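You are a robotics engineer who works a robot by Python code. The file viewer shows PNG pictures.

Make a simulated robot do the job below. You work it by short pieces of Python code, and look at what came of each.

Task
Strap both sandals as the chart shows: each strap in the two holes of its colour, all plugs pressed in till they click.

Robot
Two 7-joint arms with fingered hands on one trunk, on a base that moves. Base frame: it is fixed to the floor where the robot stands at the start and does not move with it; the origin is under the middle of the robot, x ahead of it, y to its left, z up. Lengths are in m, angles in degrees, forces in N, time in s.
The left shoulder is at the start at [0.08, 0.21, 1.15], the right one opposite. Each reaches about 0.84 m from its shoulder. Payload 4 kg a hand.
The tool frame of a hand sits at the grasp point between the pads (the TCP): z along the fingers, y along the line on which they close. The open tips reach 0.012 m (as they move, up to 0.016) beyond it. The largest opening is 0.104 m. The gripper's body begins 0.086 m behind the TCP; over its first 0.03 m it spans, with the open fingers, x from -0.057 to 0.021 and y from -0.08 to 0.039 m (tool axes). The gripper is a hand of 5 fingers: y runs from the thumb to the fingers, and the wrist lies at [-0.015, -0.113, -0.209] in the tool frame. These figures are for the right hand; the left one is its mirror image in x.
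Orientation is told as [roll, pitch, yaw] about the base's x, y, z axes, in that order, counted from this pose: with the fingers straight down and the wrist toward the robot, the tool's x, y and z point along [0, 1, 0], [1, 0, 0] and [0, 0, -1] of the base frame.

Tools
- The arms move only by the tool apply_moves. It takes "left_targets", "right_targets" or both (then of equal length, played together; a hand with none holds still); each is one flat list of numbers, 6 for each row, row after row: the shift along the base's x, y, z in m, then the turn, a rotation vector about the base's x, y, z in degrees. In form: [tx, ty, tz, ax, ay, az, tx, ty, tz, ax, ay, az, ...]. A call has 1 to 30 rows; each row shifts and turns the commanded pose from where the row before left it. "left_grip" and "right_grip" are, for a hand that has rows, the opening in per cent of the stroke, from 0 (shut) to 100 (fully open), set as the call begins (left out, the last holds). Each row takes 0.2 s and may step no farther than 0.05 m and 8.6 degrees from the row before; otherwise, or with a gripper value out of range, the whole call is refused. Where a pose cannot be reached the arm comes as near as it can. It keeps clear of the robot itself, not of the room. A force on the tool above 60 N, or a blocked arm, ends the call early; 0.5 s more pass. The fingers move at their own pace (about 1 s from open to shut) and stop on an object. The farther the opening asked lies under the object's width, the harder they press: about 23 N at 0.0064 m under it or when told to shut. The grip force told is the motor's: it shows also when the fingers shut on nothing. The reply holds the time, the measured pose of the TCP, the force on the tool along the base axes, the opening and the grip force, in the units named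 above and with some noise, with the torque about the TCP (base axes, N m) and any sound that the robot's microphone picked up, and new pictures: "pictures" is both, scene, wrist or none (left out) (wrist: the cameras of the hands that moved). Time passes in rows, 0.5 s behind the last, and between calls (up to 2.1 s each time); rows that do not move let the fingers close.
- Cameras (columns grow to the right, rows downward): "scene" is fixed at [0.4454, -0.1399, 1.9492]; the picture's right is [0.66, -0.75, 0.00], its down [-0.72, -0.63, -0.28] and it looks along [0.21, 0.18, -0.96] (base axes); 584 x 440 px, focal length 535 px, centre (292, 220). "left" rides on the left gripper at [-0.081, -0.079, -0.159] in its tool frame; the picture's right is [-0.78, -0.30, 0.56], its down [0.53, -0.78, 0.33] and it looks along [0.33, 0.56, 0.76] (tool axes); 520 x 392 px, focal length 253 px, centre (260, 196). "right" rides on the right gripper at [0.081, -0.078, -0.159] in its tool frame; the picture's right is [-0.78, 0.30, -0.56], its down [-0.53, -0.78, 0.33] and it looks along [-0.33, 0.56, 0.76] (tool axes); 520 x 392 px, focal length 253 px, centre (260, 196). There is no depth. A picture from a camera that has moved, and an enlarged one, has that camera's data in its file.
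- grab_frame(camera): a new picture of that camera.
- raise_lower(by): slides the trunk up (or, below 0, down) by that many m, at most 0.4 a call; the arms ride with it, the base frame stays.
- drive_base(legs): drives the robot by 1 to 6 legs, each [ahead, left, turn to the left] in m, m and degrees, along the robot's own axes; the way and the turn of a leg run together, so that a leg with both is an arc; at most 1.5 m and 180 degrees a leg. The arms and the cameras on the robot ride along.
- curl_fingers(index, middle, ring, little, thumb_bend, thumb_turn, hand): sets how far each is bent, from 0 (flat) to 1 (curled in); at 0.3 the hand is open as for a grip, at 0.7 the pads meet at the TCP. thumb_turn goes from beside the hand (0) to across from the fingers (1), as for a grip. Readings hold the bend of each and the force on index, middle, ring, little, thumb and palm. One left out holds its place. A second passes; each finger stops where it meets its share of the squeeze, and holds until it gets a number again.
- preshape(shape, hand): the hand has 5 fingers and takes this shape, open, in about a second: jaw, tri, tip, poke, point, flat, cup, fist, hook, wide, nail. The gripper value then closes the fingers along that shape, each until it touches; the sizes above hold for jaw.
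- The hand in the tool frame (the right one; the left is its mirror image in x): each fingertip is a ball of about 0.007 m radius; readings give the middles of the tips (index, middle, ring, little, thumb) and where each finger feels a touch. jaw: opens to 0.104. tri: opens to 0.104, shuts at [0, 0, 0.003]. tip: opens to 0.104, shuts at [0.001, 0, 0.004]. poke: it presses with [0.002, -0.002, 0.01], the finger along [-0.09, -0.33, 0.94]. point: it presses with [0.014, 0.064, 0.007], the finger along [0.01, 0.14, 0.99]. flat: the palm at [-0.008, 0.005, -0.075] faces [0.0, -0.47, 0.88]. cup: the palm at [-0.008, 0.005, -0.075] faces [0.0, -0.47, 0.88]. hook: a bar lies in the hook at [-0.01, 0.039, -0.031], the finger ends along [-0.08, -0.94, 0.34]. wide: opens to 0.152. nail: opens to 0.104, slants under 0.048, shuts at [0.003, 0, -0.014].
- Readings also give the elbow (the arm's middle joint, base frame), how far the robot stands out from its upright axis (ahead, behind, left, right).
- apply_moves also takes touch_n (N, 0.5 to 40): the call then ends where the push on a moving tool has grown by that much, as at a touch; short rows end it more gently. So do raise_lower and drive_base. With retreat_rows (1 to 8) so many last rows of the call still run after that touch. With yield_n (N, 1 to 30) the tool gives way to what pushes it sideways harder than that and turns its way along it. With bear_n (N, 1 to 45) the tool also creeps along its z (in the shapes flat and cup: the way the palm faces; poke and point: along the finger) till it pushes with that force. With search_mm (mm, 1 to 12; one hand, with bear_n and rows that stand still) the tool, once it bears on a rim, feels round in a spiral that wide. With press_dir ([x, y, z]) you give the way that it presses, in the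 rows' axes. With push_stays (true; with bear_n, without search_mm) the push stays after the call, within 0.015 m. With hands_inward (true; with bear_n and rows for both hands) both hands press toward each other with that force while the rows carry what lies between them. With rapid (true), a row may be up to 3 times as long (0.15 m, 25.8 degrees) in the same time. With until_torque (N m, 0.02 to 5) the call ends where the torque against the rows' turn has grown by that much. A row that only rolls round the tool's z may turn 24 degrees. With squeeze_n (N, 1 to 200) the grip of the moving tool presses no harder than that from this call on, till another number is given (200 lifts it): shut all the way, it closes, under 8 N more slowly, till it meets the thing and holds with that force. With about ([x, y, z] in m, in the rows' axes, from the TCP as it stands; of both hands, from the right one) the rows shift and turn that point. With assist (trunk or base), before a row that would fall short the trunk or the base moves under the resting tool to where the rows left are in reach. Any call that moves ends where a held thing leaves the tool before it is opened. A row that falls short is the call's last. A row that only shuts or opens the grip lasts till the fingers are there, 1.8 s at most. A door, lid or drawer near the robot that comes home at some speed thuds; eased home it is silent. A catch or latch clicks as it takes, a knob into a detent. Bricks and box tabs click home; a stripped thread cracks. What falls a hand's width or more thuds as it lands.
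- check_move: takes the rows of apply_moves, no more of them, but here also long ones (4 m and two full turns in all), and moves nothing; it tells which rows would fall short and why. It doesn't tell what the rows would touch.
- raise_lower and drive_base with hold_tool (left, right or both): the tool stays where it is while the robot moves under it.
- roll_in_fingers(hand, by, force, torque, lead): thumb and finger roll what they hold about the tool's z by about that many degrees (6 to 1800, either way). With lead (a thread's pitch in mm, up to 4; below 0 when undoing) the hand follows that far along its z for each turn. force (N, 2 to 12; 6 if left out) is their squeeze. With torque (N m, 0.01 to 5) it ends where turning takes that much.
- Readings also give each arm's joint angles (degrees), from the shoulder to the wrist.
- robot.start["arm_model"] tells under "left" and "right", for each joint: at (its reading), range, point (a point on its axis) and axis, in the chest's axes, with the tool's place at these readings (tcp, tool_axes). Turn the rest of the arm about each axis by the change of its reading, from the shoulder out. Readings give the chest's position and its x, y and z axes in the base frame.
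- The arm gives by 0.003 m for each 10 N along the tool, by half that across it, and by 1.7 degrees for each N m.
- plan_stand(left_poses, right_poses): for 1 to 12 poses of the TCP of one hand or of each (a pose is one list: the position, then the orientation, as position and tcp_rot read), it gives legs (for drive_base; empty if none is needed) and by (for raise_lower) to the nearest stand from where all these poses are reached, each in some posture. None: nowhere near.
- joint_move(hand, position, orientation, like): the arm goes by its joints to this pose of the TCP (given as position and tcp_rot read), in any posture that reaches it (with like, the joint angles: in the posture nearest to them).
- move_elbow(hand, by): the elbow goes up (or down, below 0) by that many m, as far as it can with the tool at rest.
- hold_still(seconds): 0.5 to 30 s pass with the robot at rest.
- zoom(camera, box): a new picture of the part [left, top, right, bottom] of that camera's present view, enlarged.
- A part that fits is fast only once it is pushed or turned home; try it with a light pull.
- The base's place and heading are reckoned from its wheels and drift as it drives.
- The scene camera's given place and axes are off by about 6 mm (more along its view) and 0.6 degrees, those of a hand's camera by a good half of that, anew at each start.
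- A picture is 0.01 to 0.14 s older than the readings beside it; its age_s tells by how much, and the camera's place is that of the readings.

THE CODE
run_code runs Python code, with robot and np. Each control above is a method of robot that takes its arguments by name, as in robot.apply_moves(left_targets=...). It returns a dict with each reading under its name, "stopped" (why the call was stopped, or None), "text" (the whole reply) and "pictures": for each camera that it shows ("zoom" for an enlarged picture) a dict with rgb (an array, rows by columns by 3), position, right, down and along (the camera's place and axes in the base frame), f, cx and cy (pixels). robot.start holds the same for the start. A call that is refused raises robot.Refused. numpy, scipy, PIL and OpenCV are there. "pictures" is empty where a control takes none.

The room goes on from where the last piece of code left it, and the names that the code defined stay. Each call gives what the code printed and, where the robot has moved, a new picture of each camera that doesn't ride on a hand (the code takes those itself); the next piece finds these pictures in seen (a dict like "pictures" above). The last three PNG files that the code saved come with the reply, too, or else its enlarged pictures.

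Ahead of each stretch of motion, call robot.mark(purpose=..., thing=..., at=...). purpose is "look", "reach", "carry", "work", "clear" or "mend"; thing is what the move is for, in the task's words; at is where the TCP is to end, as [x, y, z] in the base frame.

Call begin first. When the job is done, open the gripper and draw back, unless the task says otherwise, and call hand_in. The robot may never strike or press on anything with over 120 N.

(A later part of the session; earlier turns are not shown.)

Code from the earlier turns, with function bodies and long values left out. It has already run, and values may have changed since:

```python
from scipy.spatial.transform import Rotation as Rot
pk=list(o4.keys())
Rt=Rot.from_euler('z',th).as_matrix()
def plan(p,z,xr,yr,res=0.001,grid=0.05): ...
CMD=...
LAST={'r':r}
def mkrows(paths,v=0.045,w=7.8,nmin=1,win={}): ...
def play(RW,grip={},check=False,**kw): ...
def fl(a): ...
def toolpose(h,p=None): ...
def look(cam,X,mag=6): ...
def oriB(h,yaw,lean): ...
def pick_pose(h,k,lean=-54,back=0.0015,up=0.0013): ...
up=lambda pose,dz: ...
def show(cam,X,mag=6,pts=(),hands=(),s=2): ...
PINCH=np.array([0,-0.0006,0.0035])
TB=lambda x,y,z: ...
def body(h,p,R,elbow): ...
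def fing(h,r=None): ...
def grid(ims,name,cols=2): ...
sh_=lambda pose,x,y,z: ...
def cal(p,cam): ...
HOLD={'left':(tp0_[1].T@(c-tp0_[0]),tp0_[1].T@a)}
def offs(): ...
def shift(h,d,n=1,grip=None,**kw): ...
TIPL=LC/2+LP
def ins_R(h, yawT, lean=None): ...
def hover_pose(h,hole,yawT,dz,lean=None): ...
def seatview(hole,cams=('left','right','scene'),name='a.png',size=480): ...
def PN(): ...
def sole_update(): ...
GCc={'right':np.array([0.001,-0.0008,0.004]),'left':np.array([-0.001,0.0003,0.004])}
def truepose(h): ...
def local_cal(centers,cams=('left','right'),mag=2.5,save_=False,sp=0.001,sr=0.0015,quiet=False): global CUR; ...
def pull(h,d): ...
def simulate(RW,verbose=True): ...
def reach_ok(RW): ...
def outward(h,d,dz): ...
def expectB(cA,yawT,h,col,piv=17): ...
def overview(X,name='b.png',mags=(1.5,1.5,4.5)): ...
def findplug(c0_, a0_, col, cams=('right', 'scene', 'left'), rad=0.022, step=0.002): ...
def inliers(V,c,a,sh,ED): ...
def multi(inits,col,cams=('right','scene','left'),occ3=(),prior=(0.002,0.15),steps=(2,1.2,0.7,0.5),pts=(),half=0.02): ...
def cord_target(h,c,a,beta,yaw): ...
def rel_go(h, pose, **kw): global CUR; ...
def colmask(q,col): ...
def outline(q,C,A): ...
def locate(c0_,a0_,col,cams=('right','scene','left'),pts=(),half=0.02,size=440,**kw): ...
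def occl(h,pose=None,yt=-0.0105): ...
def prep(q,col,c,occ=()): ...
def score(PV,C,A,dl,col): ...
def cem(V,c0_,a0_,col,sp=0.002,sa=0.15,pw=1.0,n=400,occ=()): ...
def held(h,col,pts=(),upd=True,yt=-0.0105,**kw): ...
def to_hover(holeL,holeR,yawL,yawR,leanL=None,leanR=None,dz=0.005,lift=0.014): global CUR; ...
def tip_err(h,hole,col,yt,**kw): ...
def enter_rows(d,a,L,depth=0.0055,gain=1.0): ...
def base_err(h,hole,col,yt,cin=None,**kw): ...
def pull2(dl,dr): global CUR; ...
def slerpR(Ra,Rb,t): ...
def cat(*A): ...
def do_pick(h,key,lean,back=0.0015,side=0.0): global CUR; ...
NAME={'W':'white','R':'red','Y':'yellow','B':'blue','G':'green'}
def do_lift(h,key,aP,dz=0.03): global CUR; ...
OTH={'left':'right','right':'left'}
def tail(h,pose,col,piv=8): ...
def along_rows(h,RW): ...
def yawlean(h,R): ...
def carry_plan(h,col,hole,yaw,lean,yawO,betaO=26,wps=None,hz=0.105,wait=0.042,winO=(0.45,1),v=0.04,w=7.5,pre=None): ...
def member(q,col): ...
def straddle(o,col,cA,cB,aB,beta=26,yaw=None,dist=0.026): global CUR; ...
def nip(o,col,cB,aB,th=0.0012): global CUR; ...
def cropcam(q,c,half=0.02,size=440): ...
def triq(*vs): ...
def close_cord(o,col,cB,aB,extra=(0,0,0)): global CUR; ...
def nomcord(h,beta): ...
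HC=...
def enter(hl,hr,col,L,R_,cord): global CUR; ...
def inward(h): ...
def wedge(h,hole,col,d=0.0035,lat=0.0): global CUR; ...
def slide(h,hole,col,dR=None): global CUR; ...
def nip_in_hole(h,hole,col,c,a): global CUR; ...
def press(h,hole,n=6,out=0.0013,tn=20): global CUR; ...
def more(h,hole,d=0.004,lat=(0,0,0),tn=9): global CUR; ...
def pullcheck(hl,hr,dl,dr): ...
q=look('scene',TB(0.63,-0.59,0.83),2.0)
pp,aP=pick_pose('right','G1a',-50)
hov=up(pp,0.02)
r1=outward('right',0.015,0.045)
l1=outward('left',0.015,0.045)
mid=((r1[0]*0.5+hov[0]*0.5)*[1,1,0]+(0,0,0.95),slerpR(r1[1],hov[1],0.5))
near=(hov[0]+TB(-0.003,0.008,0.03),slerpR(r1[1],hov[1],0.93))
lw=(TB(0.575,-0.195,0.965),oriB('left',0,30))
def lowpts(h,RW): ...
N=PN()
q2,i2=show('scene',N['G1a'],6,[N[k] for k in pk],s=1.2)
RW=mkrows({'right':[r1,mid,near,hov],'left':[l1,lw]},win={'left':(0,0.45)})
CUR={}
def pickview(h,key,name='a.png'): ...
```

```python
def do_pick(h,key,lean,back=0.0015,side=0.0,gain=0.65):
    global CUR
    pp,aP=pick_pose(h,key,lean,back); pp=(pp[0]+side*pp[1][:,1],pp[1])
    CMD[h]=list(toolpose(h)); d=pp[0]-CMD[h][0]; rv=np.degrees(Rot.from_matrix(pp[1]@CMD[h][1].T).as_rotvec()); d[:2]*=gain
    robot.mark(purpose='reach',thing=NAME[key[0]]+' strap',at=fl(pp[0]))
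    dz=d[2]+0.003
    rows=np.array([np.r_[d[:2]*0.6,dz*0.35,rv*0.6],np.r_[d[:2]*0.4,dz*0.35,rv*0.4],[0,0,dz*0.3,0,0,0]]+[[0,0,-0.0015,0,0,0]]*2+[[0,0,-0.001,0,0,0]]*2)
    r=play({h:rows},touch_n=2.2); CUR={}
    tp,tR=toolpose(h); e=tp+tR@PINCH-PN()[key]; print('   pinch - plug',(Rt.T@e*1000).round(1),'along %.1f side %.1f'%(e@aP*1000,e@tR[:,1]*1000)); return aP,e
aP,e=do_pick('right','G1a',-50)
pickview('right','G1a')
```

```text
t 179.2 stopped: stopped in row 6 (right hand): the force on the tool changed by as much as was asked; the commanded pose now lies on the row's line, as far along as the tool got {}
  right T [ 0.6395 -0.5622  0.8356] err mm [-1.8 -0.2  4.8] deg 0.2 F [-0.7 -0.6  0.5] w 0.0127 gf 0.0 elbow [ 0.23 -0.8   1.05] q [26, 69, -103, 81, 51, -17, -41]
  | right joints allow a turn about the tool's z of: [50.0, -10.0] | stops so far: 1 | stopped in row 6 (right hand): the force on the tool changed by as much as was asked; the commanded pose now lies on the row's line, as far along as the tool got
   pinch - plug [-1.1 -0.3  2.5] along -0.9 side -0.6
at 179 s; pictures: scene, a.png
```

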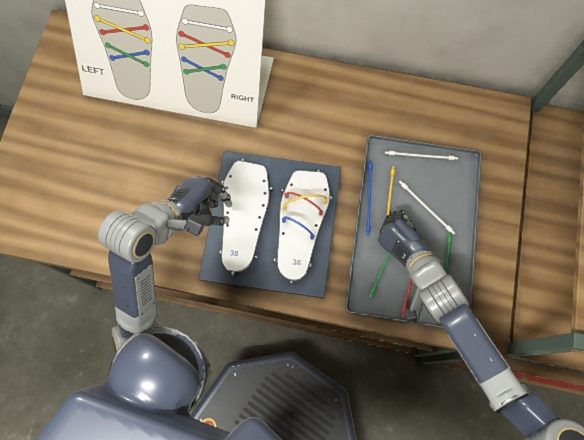

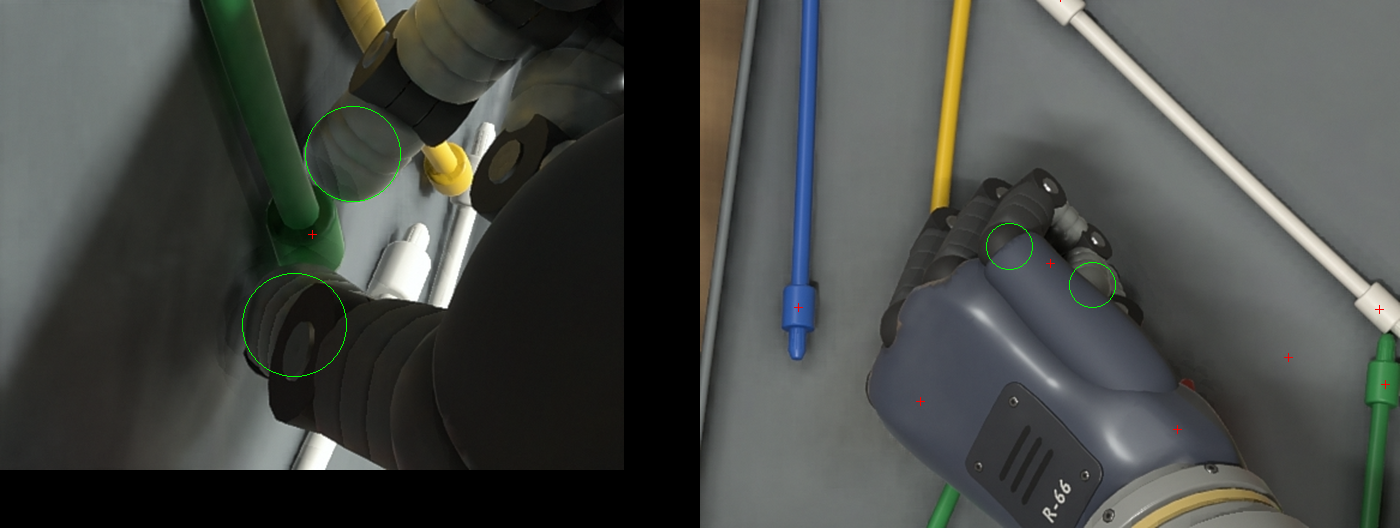

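```python
def do_close(h,dz=-0.0008):
    r=play({h:np.array([[0,0,dz,0,0,0],np.zeros(6),np.zeros(6)])},{h:0},squeeze_n=5); fing(h)
    f=np.array(r[h+'_fingertips']); gap=f[0,1]-f[4,1]; F=r[h+'_finger forces']
    return 0.0175<gap<0.0225 and F[0]>1.5 and F[4]>1.5
ok=do_close('right'); print(ok)
if ok: r=do_lift('right','G1a',aP)
def liftview(h):
    tp,tR=toolpose(h); X=tp+tR@PINCH
    q1,i1=show(h,X,4,[],hands=[h],s=1.2); q2,i2=show('scene',X,4,[],hands=[h],s=1.2); grid([i1,i2],'a.png',2)
liftview('right')
```

```text
t 180.6 stopped: None {}
  right T [ 0.6392 -0.5627  0.8351] err mm [-2.1 -0.6  5.1] deg 0.1 F [-0.  -0.2  2.3] w 0.0035 gf 4.8 elbow [ 0.23 -0.8   1.05] q [26, 69, -102, 82, 51, -17, -41]
  | right joints allow a turn about the tool's z of: [50.0, -10.0] | stops so far: 1
   idx [1.6 8.6 3.8] thumb [  0.  -10.7   3.4] forces [6.3, 0.0, 0.1, 0.0, 4.7, 0.1] [('right_touch', [[0.0015, 0.0058, 0.0071], None, None, None, [0.0026, -0.004, 0.004]])]
True
t 181.8 stopped: None {}
  right T [ 0.6354 -0.5608  0.8651] err mm [-3.   0.3  5.1] deg 0.3 F [0.2 0.6 1.2] w 0.0018 gf 2.7 elbow [ 0.23 -0.81  1.07] q [27, 73, -101, 85, 52, -21, -40]
  | right joints allow a turn about the tool's z of: [60.0, -200.0] | stops so far: 1
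   idx [0.7 8.5 4.4] thumb [  0.  -10.7   3.4] forces [3.0, 0.0, 0.0, 0.0, 3.1, 0.1] [('right_touch', [[0.0024, 0.0045, 0.0065], None, None, None, [0.0018, -0.0052, 0.0051]])]
at 182 s; pictures: scene, a.png
```

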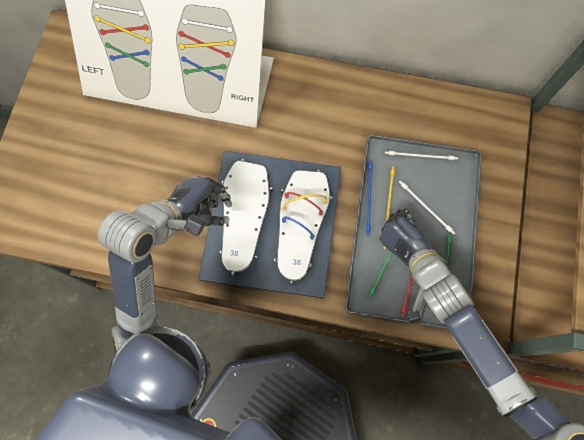

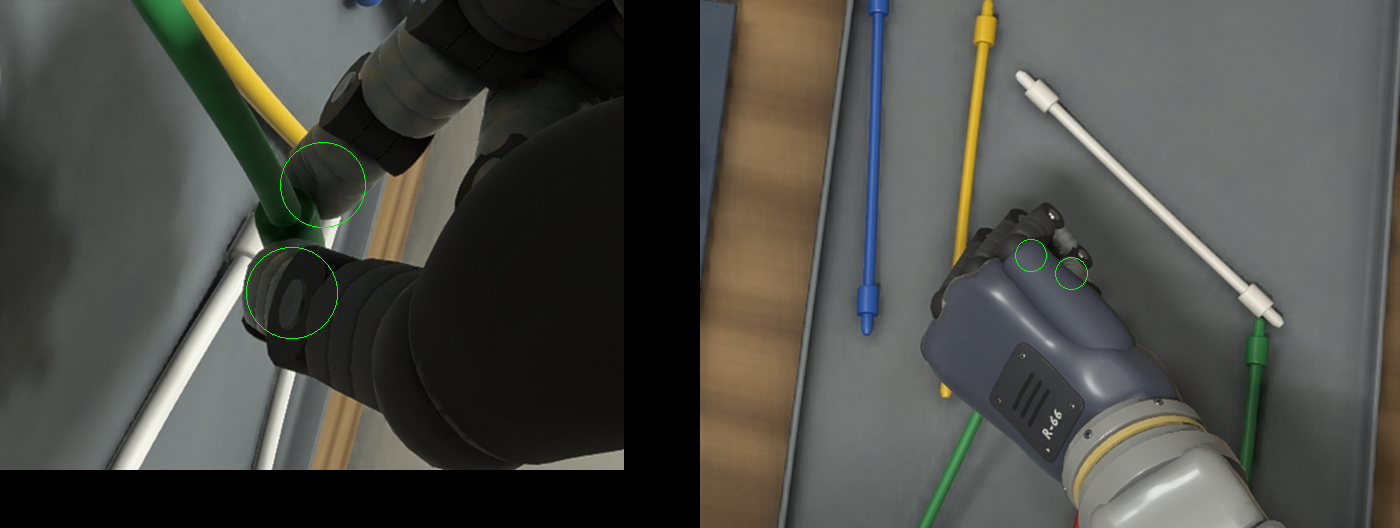

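```python
wps=[(TB(0.615,-0.553,0.935),oriB('right',68,-36)),(TB(0.595,-0.53,1.01),oriB('right',48,-10)),(TB(0.595,-0.44,1.03),oriB('right',20,20))]
RW,tgt,EB=carry_plan('right','G','RR3',5,35,5,betaO=32,wps=wps,hz=0.128)
```

```text
0 tcp [ 0.632 -0.56   0.879] yaw/lean [ 71. -47.] free tip [ 0.569 -0.54   0.72 ]
    2 tcp [ 0.615 -0.552  0.937] yaw/lean [ 66. -35.] free tip [ 0.545 -0.522  0.786]
    4 tcp [ 0.605 -0.541  0.974] yaw/lean [ 57. -22.] free tip [ 0.534 -0.496  0.832]
    6 tcp [ 0.596 -0.528  1.007] yaw/lean [ 48. -10.] free tip [ 0.528 -0.468  0.874]
    8 tcp [ 0.595 -0.497  1.017] yaw/lean [38.  1.] free tip [ 0.536 -0.421  0.894]
    10 tcp [ 0.595 -0.463  1.025] yaw/lean [27. 12.] free tip [ 0.549 -0.373  0.912]
    12 tcp [ 0.597 -0.426  1.02 ] yaw/lean [17. 23.] free tip [ 0.567 -0.325  0.918]
    14 tcp [ 0.603 -0.387  0.992] yaw/lean [ 7. 33.] free tip [ 0.59 -0.28  0.9 ]
    15 tcp [ 0.604 -0.38   0.987] yaw/lean [ 5. 35.] free tip [ 0.595 -0.272  0.896]
   other [ 0.591 -0.238  0.933] [ 5. 15.  0.] B [ 0.595 -0.277  0.908]
  sim left 16 rows q [78, 31, -57, 130, 28, -103, 38] err 0.0000 margin 12 elbow [ 0.34 -0.06  0.89] gaps: table 0.024 post 0.490 shelf 0.504
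  sim right 16 rows q [8, 94, -96, 80, 91, -36, 54] err 0.0000 margin 25 elbow [ 0.31 -0.75  1.18] gaps: table 0.141 post 0.036 shelf 0.057
  arm-arm gap min 0.087 at row 15, end 0.087
   gap 0.08653648646491816 True
at 182 s; pictures: scene
```

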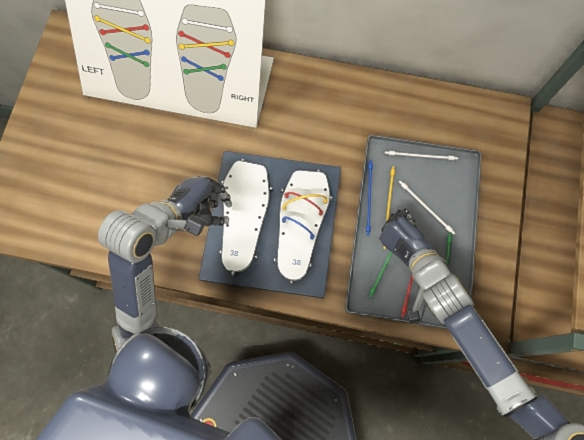

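```python
def do_carry(h,col,RW,tgt,EB):
    global CUR
    robot.mark(purpose='carry',thing=NAME[col]+' strap',at=fl(tgt[0]))
    r=play(RW,{h:0,OTH[h]:16},squeeze_n=5.5); CUR={}; fing(h); local_cal(HC)
    return see_ends(h,col,EB)
def see_ends(h,col,EB):
    cA,aA,i1=held(h,col,yt=-0.0105,sa=0.2)
    cB0=findplug(EB[0],EB[1],col,rad=0.03); print('   coarse',(Rt.T@cB0).round(4))
    cB,aB,i2=locate(cB0,EB[1],col,sa=0.2)
    grid(i1+i2,'a.png',3); overview((cA+cB)/2); return cA,aA,cB,aB
HC=[PN()['RL4'],PN()['RR3'],PN()['LR3']]
cA,aA,cB,aB=do_carry('right','G',RW,tgt,EB)
```

```text
t 186.2 stopped: None {}
  right T [ 0.6048 -0.3783  0.9871] err mm [0.4 1.2 0.5] deg 0.1 F [ 0.8  0.5 -0.7] w 0.0019 gf 3.0 elbow [ 0.31 -0.75  1.17] q [8, 92, -94, 80, 88, -38, 55]
  left T [ 0.5912 -0.2385  0.9351] err mm [-0.2 -0.9  1.8] deg 0.2 F [ 0.4  0.4 -0.1] w 0.0175 gf 0.1 elbow [ 0.34 -0.06  0.89] q [79, 31, -57, 132, 28, -104, 39]
  | left joints allow a turn about the tool's z of: [230.0, -20.0] | right joints allow a turn about the tool's z of: [110.0, -100.0] | stops so far: 1
   idx [0.7 8.5 4.4] thumb [  0.  -10.7   3.4] forces [2.7, 0.0, 0.0, 0.0, 2.9, 0.1] [('right_touch', [[0.0018, 0.0034, 0.0052], None, None, None, [0.0016, -0.0049, 0.0052]])]
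   corr left 7 holes [-0.4  0.4 -1. ] rms 0.39 | right 7 holes [-0.8  0.1  0.2] rms 0.32
 plug [ 0.6056 -0.3718  0.981 ] axisT [ 0.031 -0.319 -0.947] tilt from down 18.7 score 15
   in tool [ 1.4 -0.   8.1] [-0.806  0.005  0.593] beta 54
   coarse [ 0.5957 -0.2655  0.9138]
 plug [ 0.5963 -0.2659  0.913 ] axisT [-0.003  0.353 -0.935] tilt from down 20.7 score 44
at 187 s; pictures: scene, a.png, b.png
```

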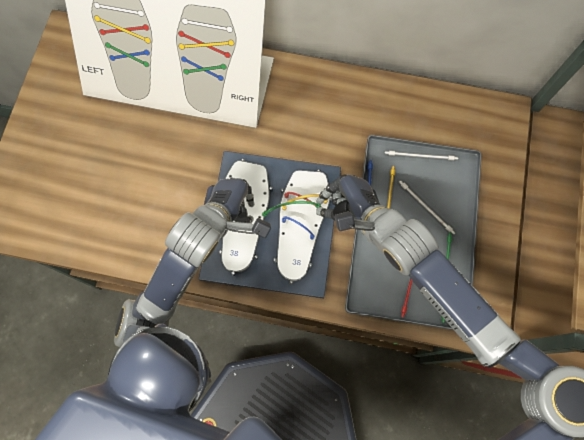

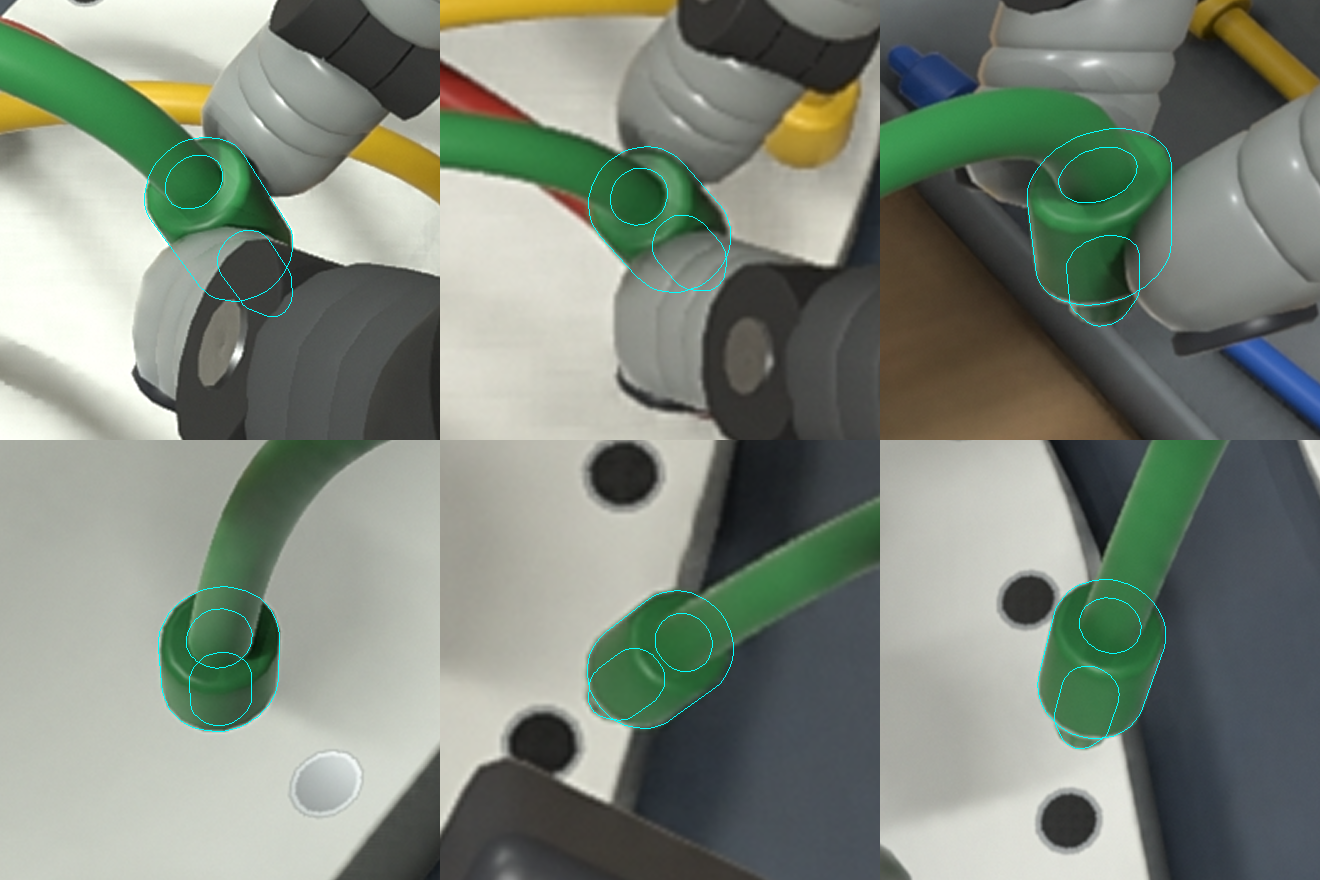

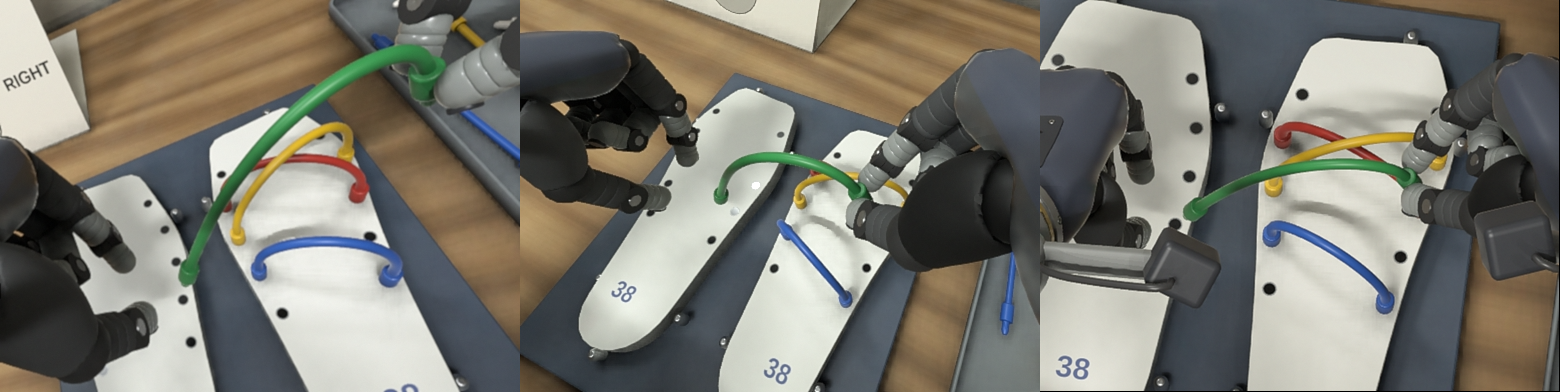

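```python
out=straddle('left','G',cA,cB,aB,beta=30,yaw=5)
if out: cB2,aB2,e=out
```

```text
sim left 4 rows q [68, 35, -62, 129, 19, -105, 46] err 0.0000 margin 10 elbow [ 0.37 -0.06  0.9 ] gaps: table 0.014 post 0.443 shelf 0.454
  arm-arm gap min 0.050 at row 3, end 0.050
   yaw 5 yaw/lean [ 4.  9. -2.]
t 188.5 stopped: None {}
  left T [ 0.5959 -0.2718  0.9322] err mm [ 0.  -2.4  1.8] deg 0.1 F [-0.1 -0.3 -0.9] w 0.0175 gf 0.0 elbow [ 0.37 -0.07  0.9 ] q [68, 35, -61, 130, 19, -106, 46]
  | left joints allow a turn about the tool's z of: [240.0, -10.0] | stops so far: 1
   corr left 4 holes [-0.2  0.3 -1.1] rms 0.52 | right 6 holes [-0.8  0.1  0.2] rms 0.32
 plug [ 0.5938 -0.2658  0.9116] axisT [-0.005  0.385 -0.923] tilt from down 22.7 score 10
   cord - pinch T [-2.9  1.1 -2.4] tool [ 1.7 -2.9  2.1]
at 188 s; pictures: scene, a.png
```

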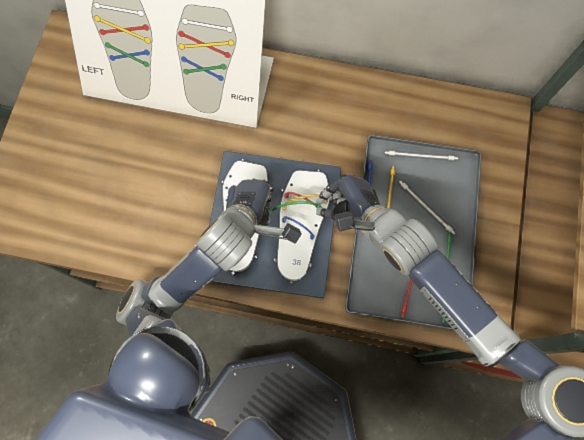

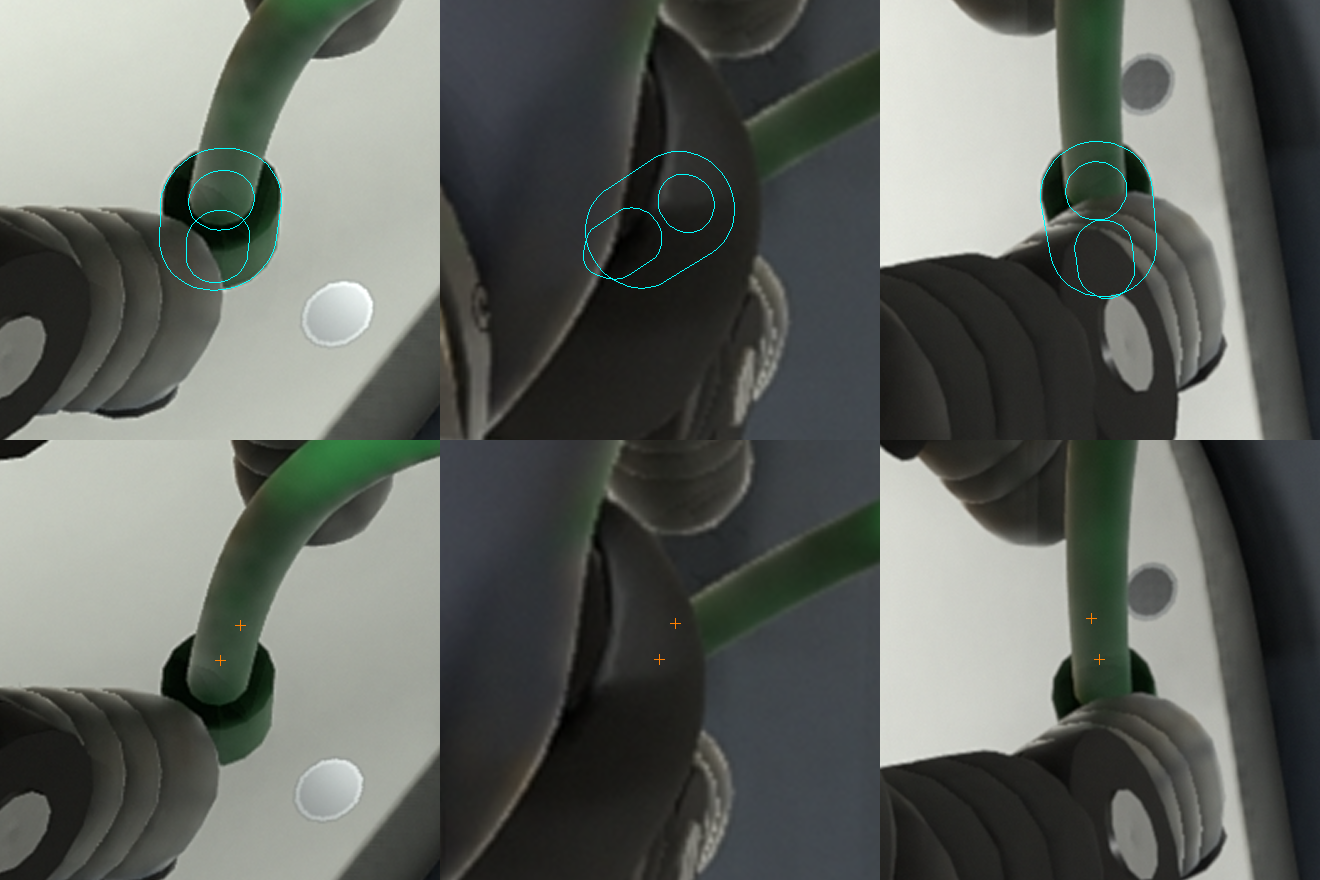

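```python
cB,aB,i2=close_cord('left','G',cB2,aB2,(0,0,-0.0005))
nomcord('left',31)
cA,aA,i1=held('right','G',yt=-0.0105,pw=0.6)
grid(i2+i1,'a.png',3)
def hover_plan(holeL,holeR,yawL,yawR,leanL=None,leanR=None,dz=0.005,lift=0.014,midL=None,midR=None):
    for h in CMD: CMD[h]=list(truepose(h))
    hl=hover_pose('left',holeL,yawL,dz,leanL);hr=hover_pose('right',holeR,yawR,dz,leanR)
    RW=mkrows({'left':([midL] if midL else [])+[up(hl,lift),hl],'right':([midR] if midR else [])+[up(hr,lift),hr]},v=0.022,w=5.5)
    print('   L',np.round(yawlean('left',hl[1])),'R',np.round(yawlean('right',hr[1])))
    for h in RW: print('  ',h,'plug tips',[(Rt.T@(p+R@(HOLD[h][0]+TIPL*HOLD[h][1]))).round(3).tolist() for p,R in along_rows(h,RW)][::2])
    return RW,simulate(RW),reach_ok(RW)
sole_update()
RW,g,ok=hover_plan('RL4','RR3',17,-10,leanR=50,lift=0.03); print(g,ok)
```

```text
t 189.0 stopped: None {}
  left T [ 0.5939 -0.2699  0.9292] err mm [ 0.9 -1.6  1.8] deg 0.2 F [-0.3 -1.2  0.1] w 0.0175 gf 0.1 elbow [ 0.37 -0.06  0.9 ] q [69, 34, -62, 131, 18, -106, 45]
  | left joints allow a turn about the tool's z of: [240.0, -10.0] | stops so far: 1
t 190.7 stopped: None {}
  left T [ 0.5939 -0.27    0.9292] err mm [ 1.  -1.7  1.8] deg 0.1 F [-0.4  0.1 -0.2] w 0.0 gf 5.7 elbow [ 0.37 -0.06  0.9 ] q [69, 34, -62, 131, 18, -106, 45]
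  | left joints allow a turn about the tool's z of: [240.0, -10.0] | stops so far: 1
   idx [-2.1  4.2  4. ] thumb [ -0.7 -11.9   3.7] forces [0.0, 0.1, 0.0, 0.0, 0.0, 0.0] []
 plug [ 0.5918 -0.2674  0.9096] axisT [-0.002  0.204 -0.979] tilt from down 11.8 score -3
   in tool [ 5.3 -2.5 18.4] [ 0.36  -0.014  0.933] beta 21
 plug [ 0.6048 -0.3722  0.9813] axisT [-0.052 -0.431 -0.901] tilt from down 25.7 score 28
   in tool [ 1.3 -0.8  7.6] [-0.864 -0.087  0.495] beta 60
   soles {'L': [-0.0, 0.1, np.float64(-0.08), 2], 'R': [-0.9, -0.5, np.float64(-0.15), 3]}
   L [17. 31.  0.] R [-4. 50. -8.]
   left plug tips [[0.593, -0.263, 0.896], [0.586, -0.28, 0.892], [0.578, -0.3, 0.888], [0.576, -0.306, 0.865]]
   right plug tips [[0.604, -0.379, 0.961], [0.604, -0.377, 0.93], [0.604, -0.374, 0.896], [0.604, -0.374, 0.864]]
  sim left 8 rows q [87, -13, -66, 134, 0, -83, 28] err 0.0000 margin 11 elbow [ 0.2  -0.24  0.87] gaps: table 0.013 post 0.443 shelf 0.455
  sim right 8 rows q [15, 64, -97, 84, 32, -23, 95] err 0.0000 margin 33 elbow [ 0.26 -0.75  1.03] gaps: table 0.100 post 0.035 shelf 0.057
  arm-arm gap min 0.040 at row 7, end 0.040
0.04044227022318016 True
at 191 s; pictures: scene, a.png
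```

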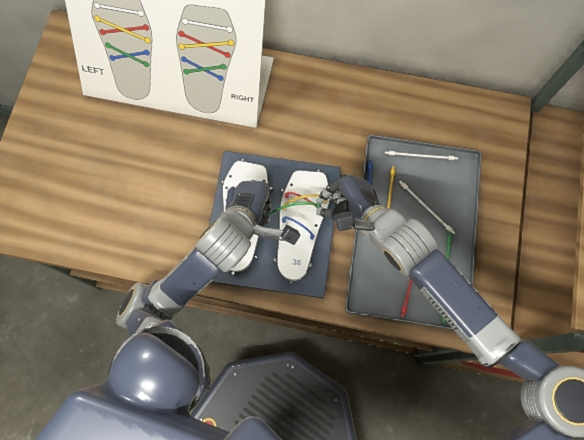

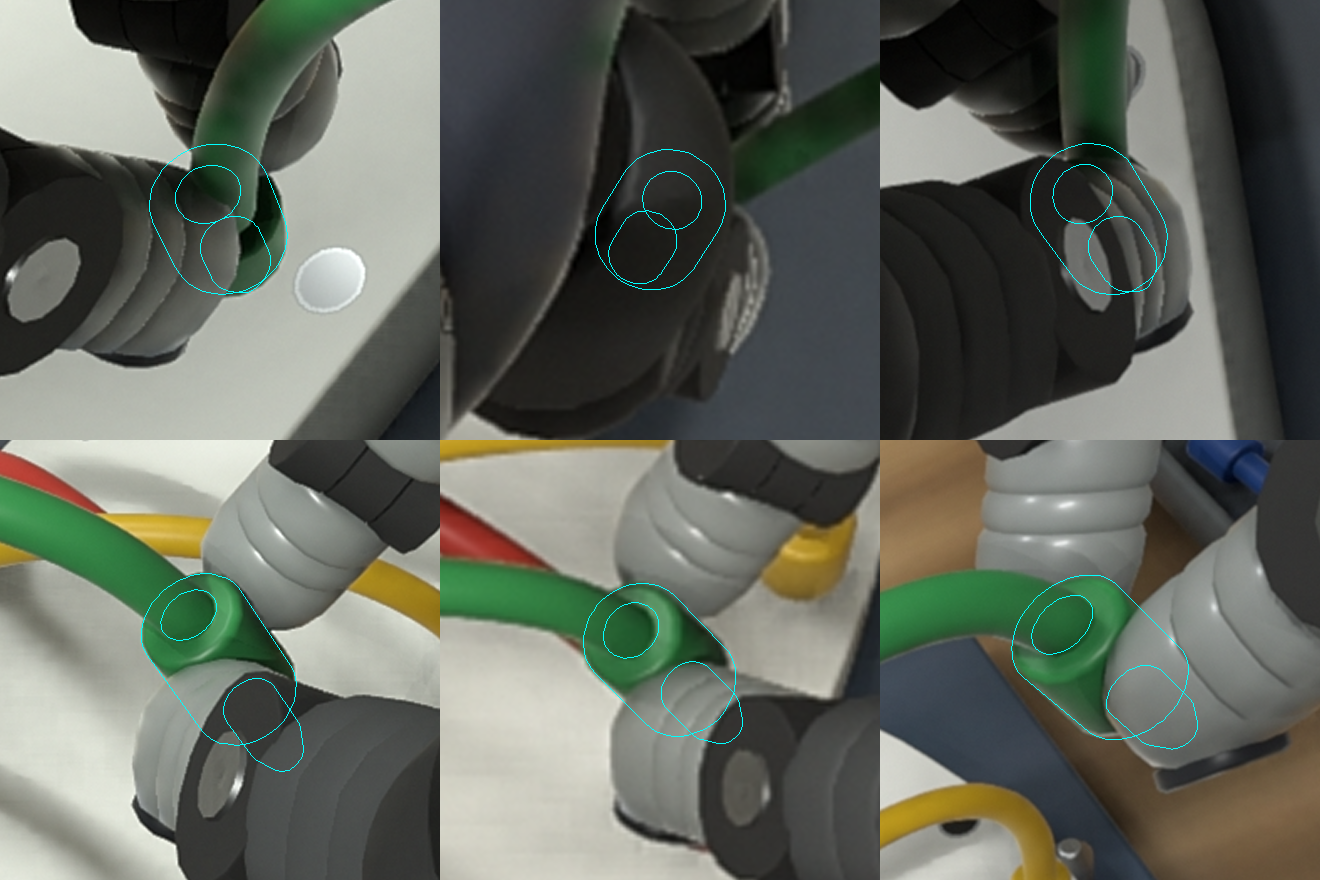

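```python
GC0={h:GCc[h].copy() for h in GCc}
def setpinch(h):
    f=np.array(LAST['r'][h+'_fingertips']); mid=(f[0,1]+f[4,1])/2; GCc[h]=GC0[h]+(0,mid+0.0009,0); print('   pinch y',h,round(GCc[h][1]*1000,1))
setpinch('left'); nomcord('left',28)
HOLD['right']=(np.array([0.0013,-0.0003,0.0077]),np.array([-0.86,0,0.51]))
RW,g,ok=hover_plan('RL4','RR3',10,-10,leanR=52,lift=0.03); print(g,ok)
def do_hover(RW,hl,hr,col,cord):
    global CUR
    robot.mark(purpose='carry',thing=NAME[col]+' strap',at=fl(along_rows(OTH[cord],RW)[-1][0]))
    play(RW); CUR={}; fing('left'); fing('right'); local_cal(HC); return see_tips(hl,hr,col,cord)
def see_tips(hl,hr,col,cord):
    cL,aL,dL,i1=tip_err('left',hl,col,-0.009+GCc['left'][1] if cord=='left' else -0.0105)
    cR,aR,dR_,i2=tip_err('right',hr,col,-0.009+GCc['right'][1] if cord=='right' else -0.0105)
    grid(i1+i2,'a.png',3); overview((cL+cR)/2); return (aL,dL),(aR,dR_)
if g>0.012 and ok:
    HC=[PN()['RL0'],PN()['RL4'],PN()['LR3']]
    TL,TR=do_hover(RW,'RL4','RR3','G','left')
```

```text
pinch y left -2.7
   L [10. 28.  0.] R [-10.  52.   0.]
   left plug tips [[0.59, -0.266, 0.895], [0.583, -0.287, 0.891], [0.576, -0.306, 0.88], [0.576, -0.306, 0.857]]
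   right plug tips [[0.606, -0.378, 0.959], [0.604, -0.376, 0.924], [0.604, -0.374, 0.883], [0.604, -0.374, 0.857]]
  sim left 7 rows q [88, -1, -69, 132, 9, -87, 30] err 0.0000 margin 11 elbow [ 0.24 -0.19  0.86] gaps: table 0.013 post 0.443 shelf 0.456
  sim right 7 rows q [14, 67, -99, 83, 43, -21, 93] err 0.0000 margin 33 elbow [ 0.27 -0.76  1.04] gaps: table 0.104 post 0.036 shelf 0.056
  arm-arm gap min 0.040 at row 4, end 0.041
0.04031560133835686 True
t 192.7 stopped: None {}
  left T [ 0.5758 -0.3034  0.8894] err mm [-2.2 -0.3 -1.8] deg 0.2 F [-1.2  0.8 -0.6] w 0.0 gf 6.2 elbow [ 0.23 -0.2   0.86] q [88, -3, -68, 133, 9, -88, 28]
  right T [ 0.6028 -0.3785  0.877 ] err mm [-0.3 -0.1 -0.2] deg 0.4 F [ 0.2  0.2 -1.1] w 0.0019 gf 3.3 elbow [ 0.26 -0.76  1.03] q [14, 66, -97, 84, 42, -22, 92]
  | left joints allow a turn about the tool's z of: [240.0, -40.0] | right joints allow a turn about the tool's z of: [140.0, -110.0] | stops so far: 1
   idx [-2.1  4.2  4. ] thumb [ -0.7 -11.9   3.7] forces [0.1, 0.0, 0.0, 0.0, 0.0, 0.1] []
   idx [0.7 8.5 4.4] thumb [  0.  -10.7   3.4] forces [2.8, 0.0, 0.0, 0.0, 2.8, 0.1] [('right_touch', [[0.0023, 0.0045, 0.0061], None, None, None, [0.0017, -0.0048, 0.0048]])]
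   corr left 1 holes [-0.9  0.9  0.4] rms 0.52 | right 3 holes [0.3 0.1 0. ] rms 0.19
 plug [ 0.5746 -0.3069  0.8699] axisT [ 0.046  0.019 -0.999] tilt from down 2.9 score 13
   in tool [ 5.5 -2.7 19.3] [0.482 0.052 0.875] beta 29
   tip - hole RL4 [-0.5 -0.3  1.3]
 plug [ 0.6038 -0.3703  0.8731] axisT [-0.022 -0.016 -1.   ] tilt from down 1.6 score 23
   in tool [ 1.5 -0.2  8.1] [-0.803 -0.021  0.596] beta 53
   tip - hole RR3 [-0.2  3.   4.5]
at 193 s; pictures: scene, a.png, b.png
```

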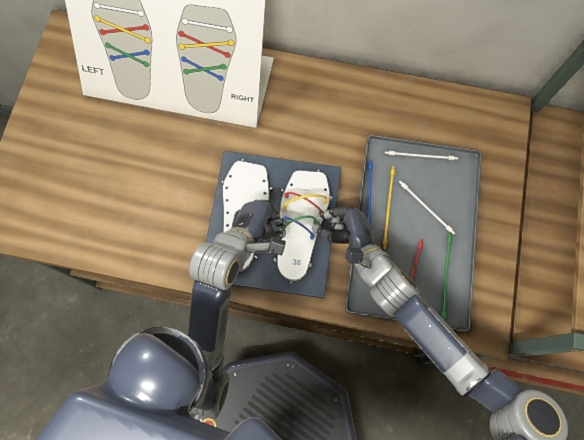

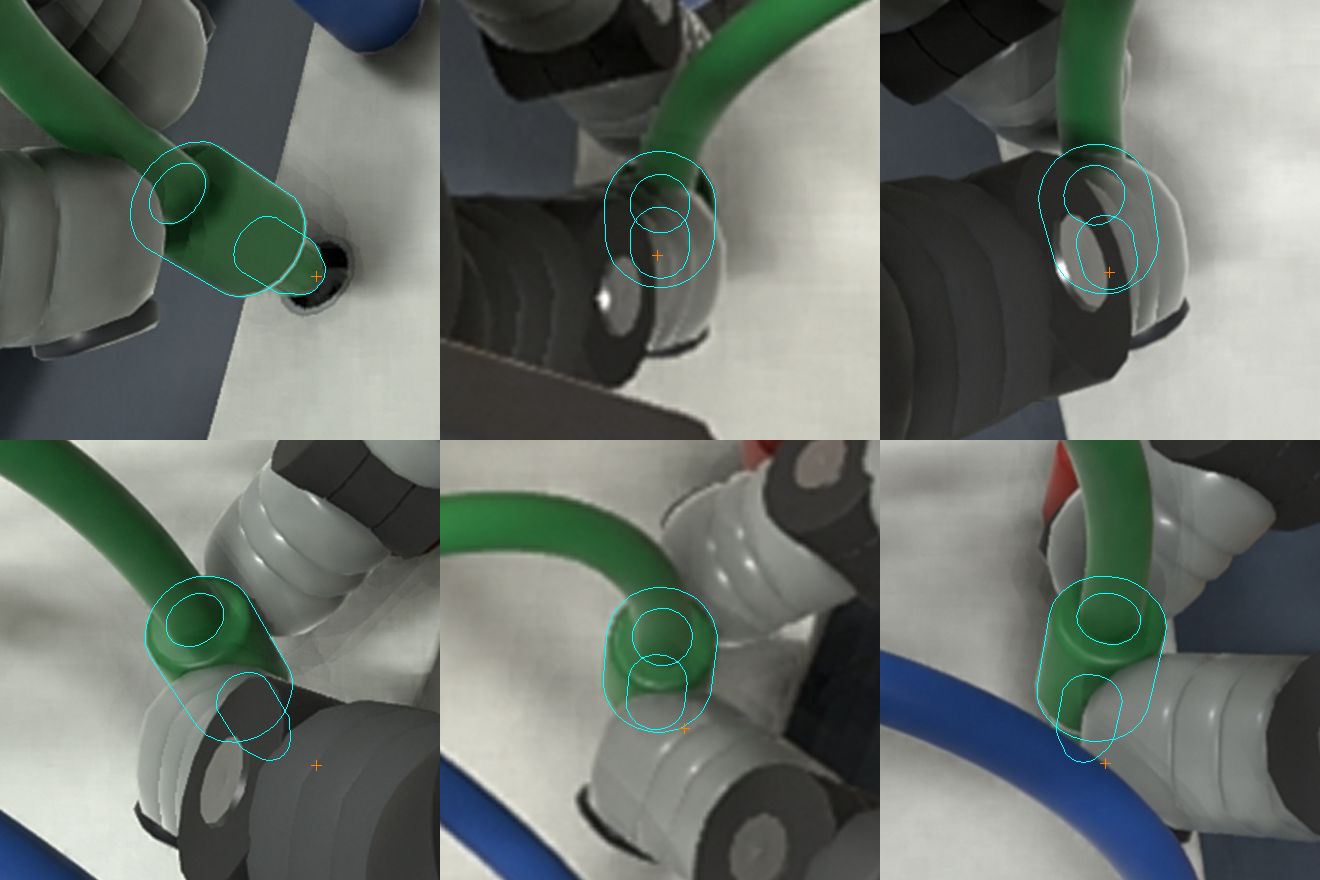

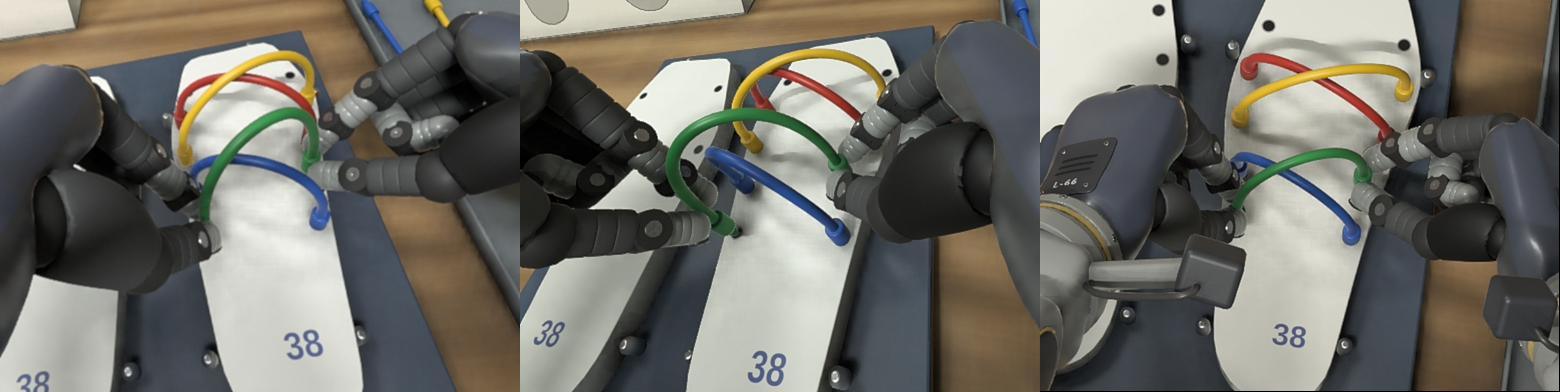

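```python
oL,oR=enter('RL4','RR3','G',TL,TR,'left')
```

```text
t 194.5 stopped: None {}
  left T [ 0.5792 -0.3031  0.8848] err mm [-0.6 -0.9  0.9] deg 0.3 F [ 0.9 -0.3  3.5] w 0.0 gf 6.2 elbow [ 0.23 -0.21  0.85] q [88, -5, -67, 132, 9, -86, 26]
  right T [ 0.6022 -0.3833  0.8664] err mm [-0.6 -1.7  0.7] deg 0.5 F [-0.4 -1.4  3.4] w 0.0034 gf 4.9 elbow [ 0.26 -0.76  1.02] q [15, 64, -98, 83, 42, -20, 91]
  | left joints allow a turn about the tool's z of: [240.0, -40.0] | right joints allow a turn about the tool's z of: [140.0, -110.0] | stops so far: 1
   corr left 1 holes [0.  0.4 0.1] rms 0.16 | right 3 holes [1.  0.4 0.2] rms 0.35
   idx [-2.1  4.2  4. ] thumb [ -0.7 -11.9   3.7] forces [0.1, 0.0, 0.0, 0.1, 0.0, 0.0] []
   idx [1.7 7.7 3.4] thumb [  2.1 -11.3   3.6] forces [4.0, 0.0, 0.1, 0.1, 4.3, 0.0] [('right_touch', [[0.0036, 0.0031, 0.0056], None, None, None, [0.0028, -0.0068, 0.0055]])]
 plug [ 0.5768 -0.3056  0.8642] axisT [ 0.003  0.084 -0.996] tilt from down 4.8 score 13
   base - hole RL4 [1.1 1.3 4.9]
 plug [ 0.6043 -0.3746  0.8652] axisT [ 0.208 -0.016 -0.978] tilt from down 12.1 score 6
   base - hole RR3 [ 2.1 -1.1  6. ]
   left pinch-hole [ 2.   1.1 28.3]
   right pinch-hole [-1.6 -5.1 12.7]
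at 194 s; pictures: scene, a.png
```

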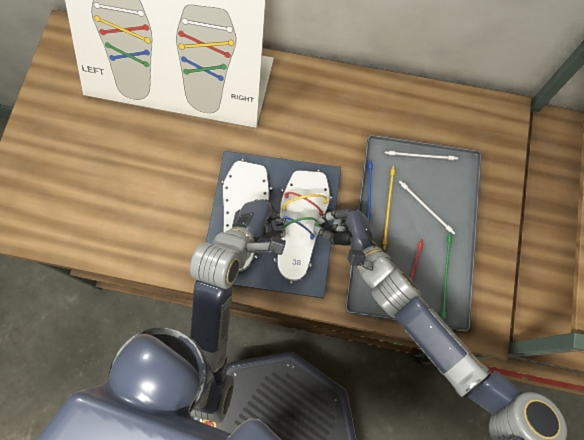

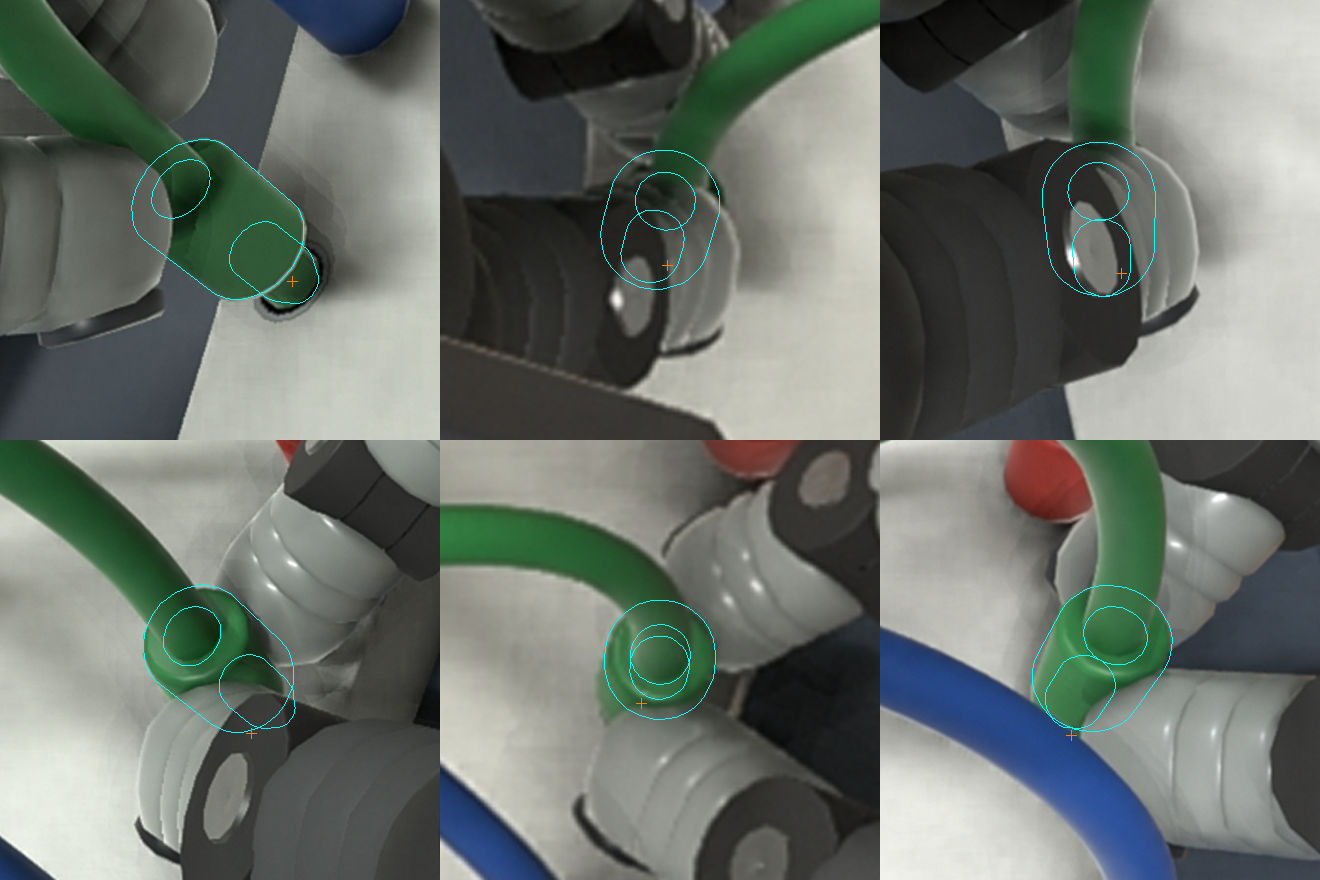

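```python
def press(h,hole,out=0.001,tn=19,floor=None):
    global CUR
    tp,tR=truepose(h); Hh=PN()[hole]; d=tp+tR@GCc[h]-Hh; print('   pinch - hole',(Rt.T@d*1000).round(1))
    d=d+inward(h)*out
    robot.mark(purpose='work',thing='press the plug home in its hole',at=fl(tp-(d[0],d[1],d[2]-0.019)))
    floor=floor or (0.0125 if h=='left' else 0.0105)
    tot=d[2]-floor-0.0005*max(LAST['r'][h+'_contact_force'][2],0); n=int(np.ceil((tot-0.0005)/0.0023)); st=(tot-0.0005)/n
    rows=np.array([[-d[0]*0.75,-d[1]*0.75,-0.0005,0,0,0],[-d[0]*0.25,-d[1]*0.25,-st,0,0,0]]+[[0,0,-st,0,0,0]]*(n-1)+[[0]*6],float)
    r=play({h:rows},touch_n=tn); CUR={}; fing(h); local_cal(HC,quiet=True)
    tp,tR=truepose(h); print('   pressed %.1f mm; pinch - hole'%(tot*1000),(Rt.T@(tp+tR@GCc[h]-Hh)*1000).round(1)); seatview(hole); return r
r=press('left','RL4',out=0.0005)
```

```text
pinch - hole [ 2.   1.1 28.3]
t 196.6 stopped: None {'heard': 'snap'}
  left T [ 0.5762 -0.3025  0.8744] err mm [-1.5  0.2  4.5] deg 0.6 F [ 0.6 -0.  14.2] w 0.0 gf 6.3 elbow [ 0.21 -0.23  0.86] q [87, -11, -63, 131, 7, -84, 20]
  | left joints allow a turn about the tool's z of: [240.0, -10.0] | heard: snap | stops so far: 1
   idx [-1.   5.6  5. ] thumb [ -1.9 -10.9   5. ] forces [0.1, 0.0, 0.0, 0.0, 0.0, 0.0] []
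   pressed 14.0 mm; pinch - hole [-1.2  0.9 20.3]
at 197 s; pictures: scene, a.png
```

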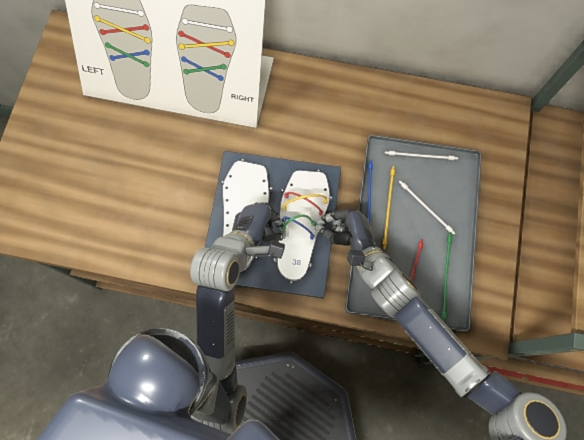

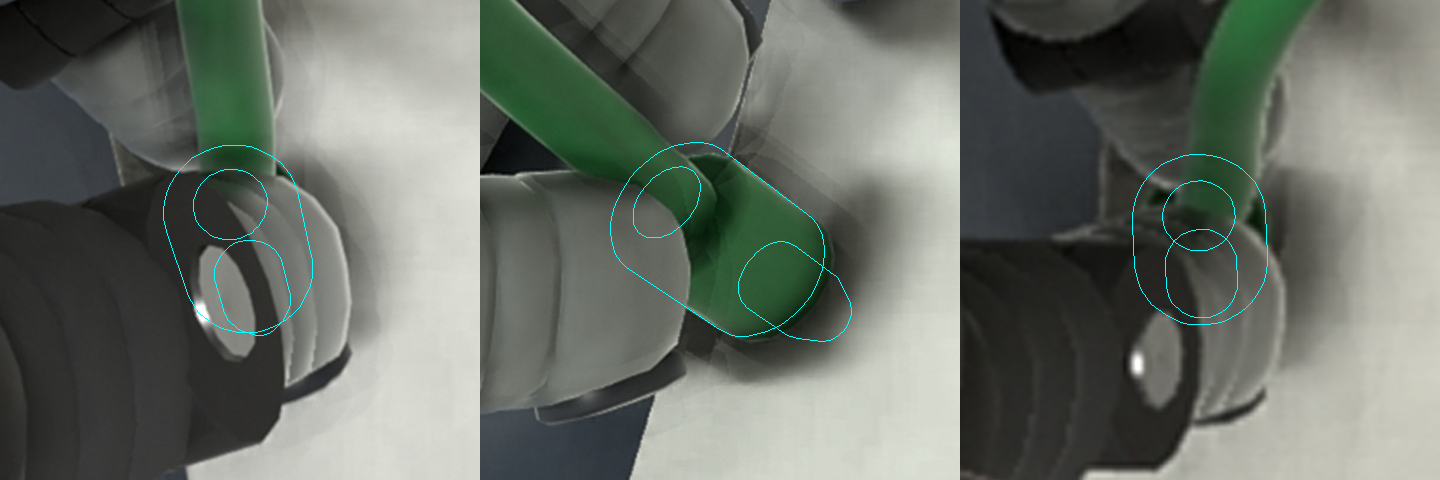

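```python
GCc['right']=GC0['right'].copy()
tp,tR=truepose('right'); dR=oriB('right',-10,43)@tR.T
c,a=slide('right','RR3','G',dR)
```

```text
t 198.5 stopped: None {}
  right T [ 0.6052 -0.3743  0.8786] err mm [-0.2 -0.6 -2.1] deg 0.5 F [-0.7 -0.5  0.3] w 0.0126 gf 0.1 elbow [ 0.29 -0.75  1.06] q [9, 72, -97, 84, 43, -32, 93]
  | right joints allow a turn about the tool's z of: [130.0, -120.0] | stops so far: 1
   idx [ 1.2 14.1  4. ] thumb [  0.1 -14.7   3.2] forces [0.0, 0.0, 0.1, 0.0, 0.1, 0.0] []
 plug [ 0.6036 -0.3758  0.8672] axisT [-0.038  0.162 -0.986] tilt from down 9.6 score 9
   base - hole RR3 [-0.3 -1.1  8. ]
   pinch-hole [ 1.   4.2 23.6] cord-hole [ 0.6 -4.6 29.2]
at 198 s; pictures: scene, a.png
```

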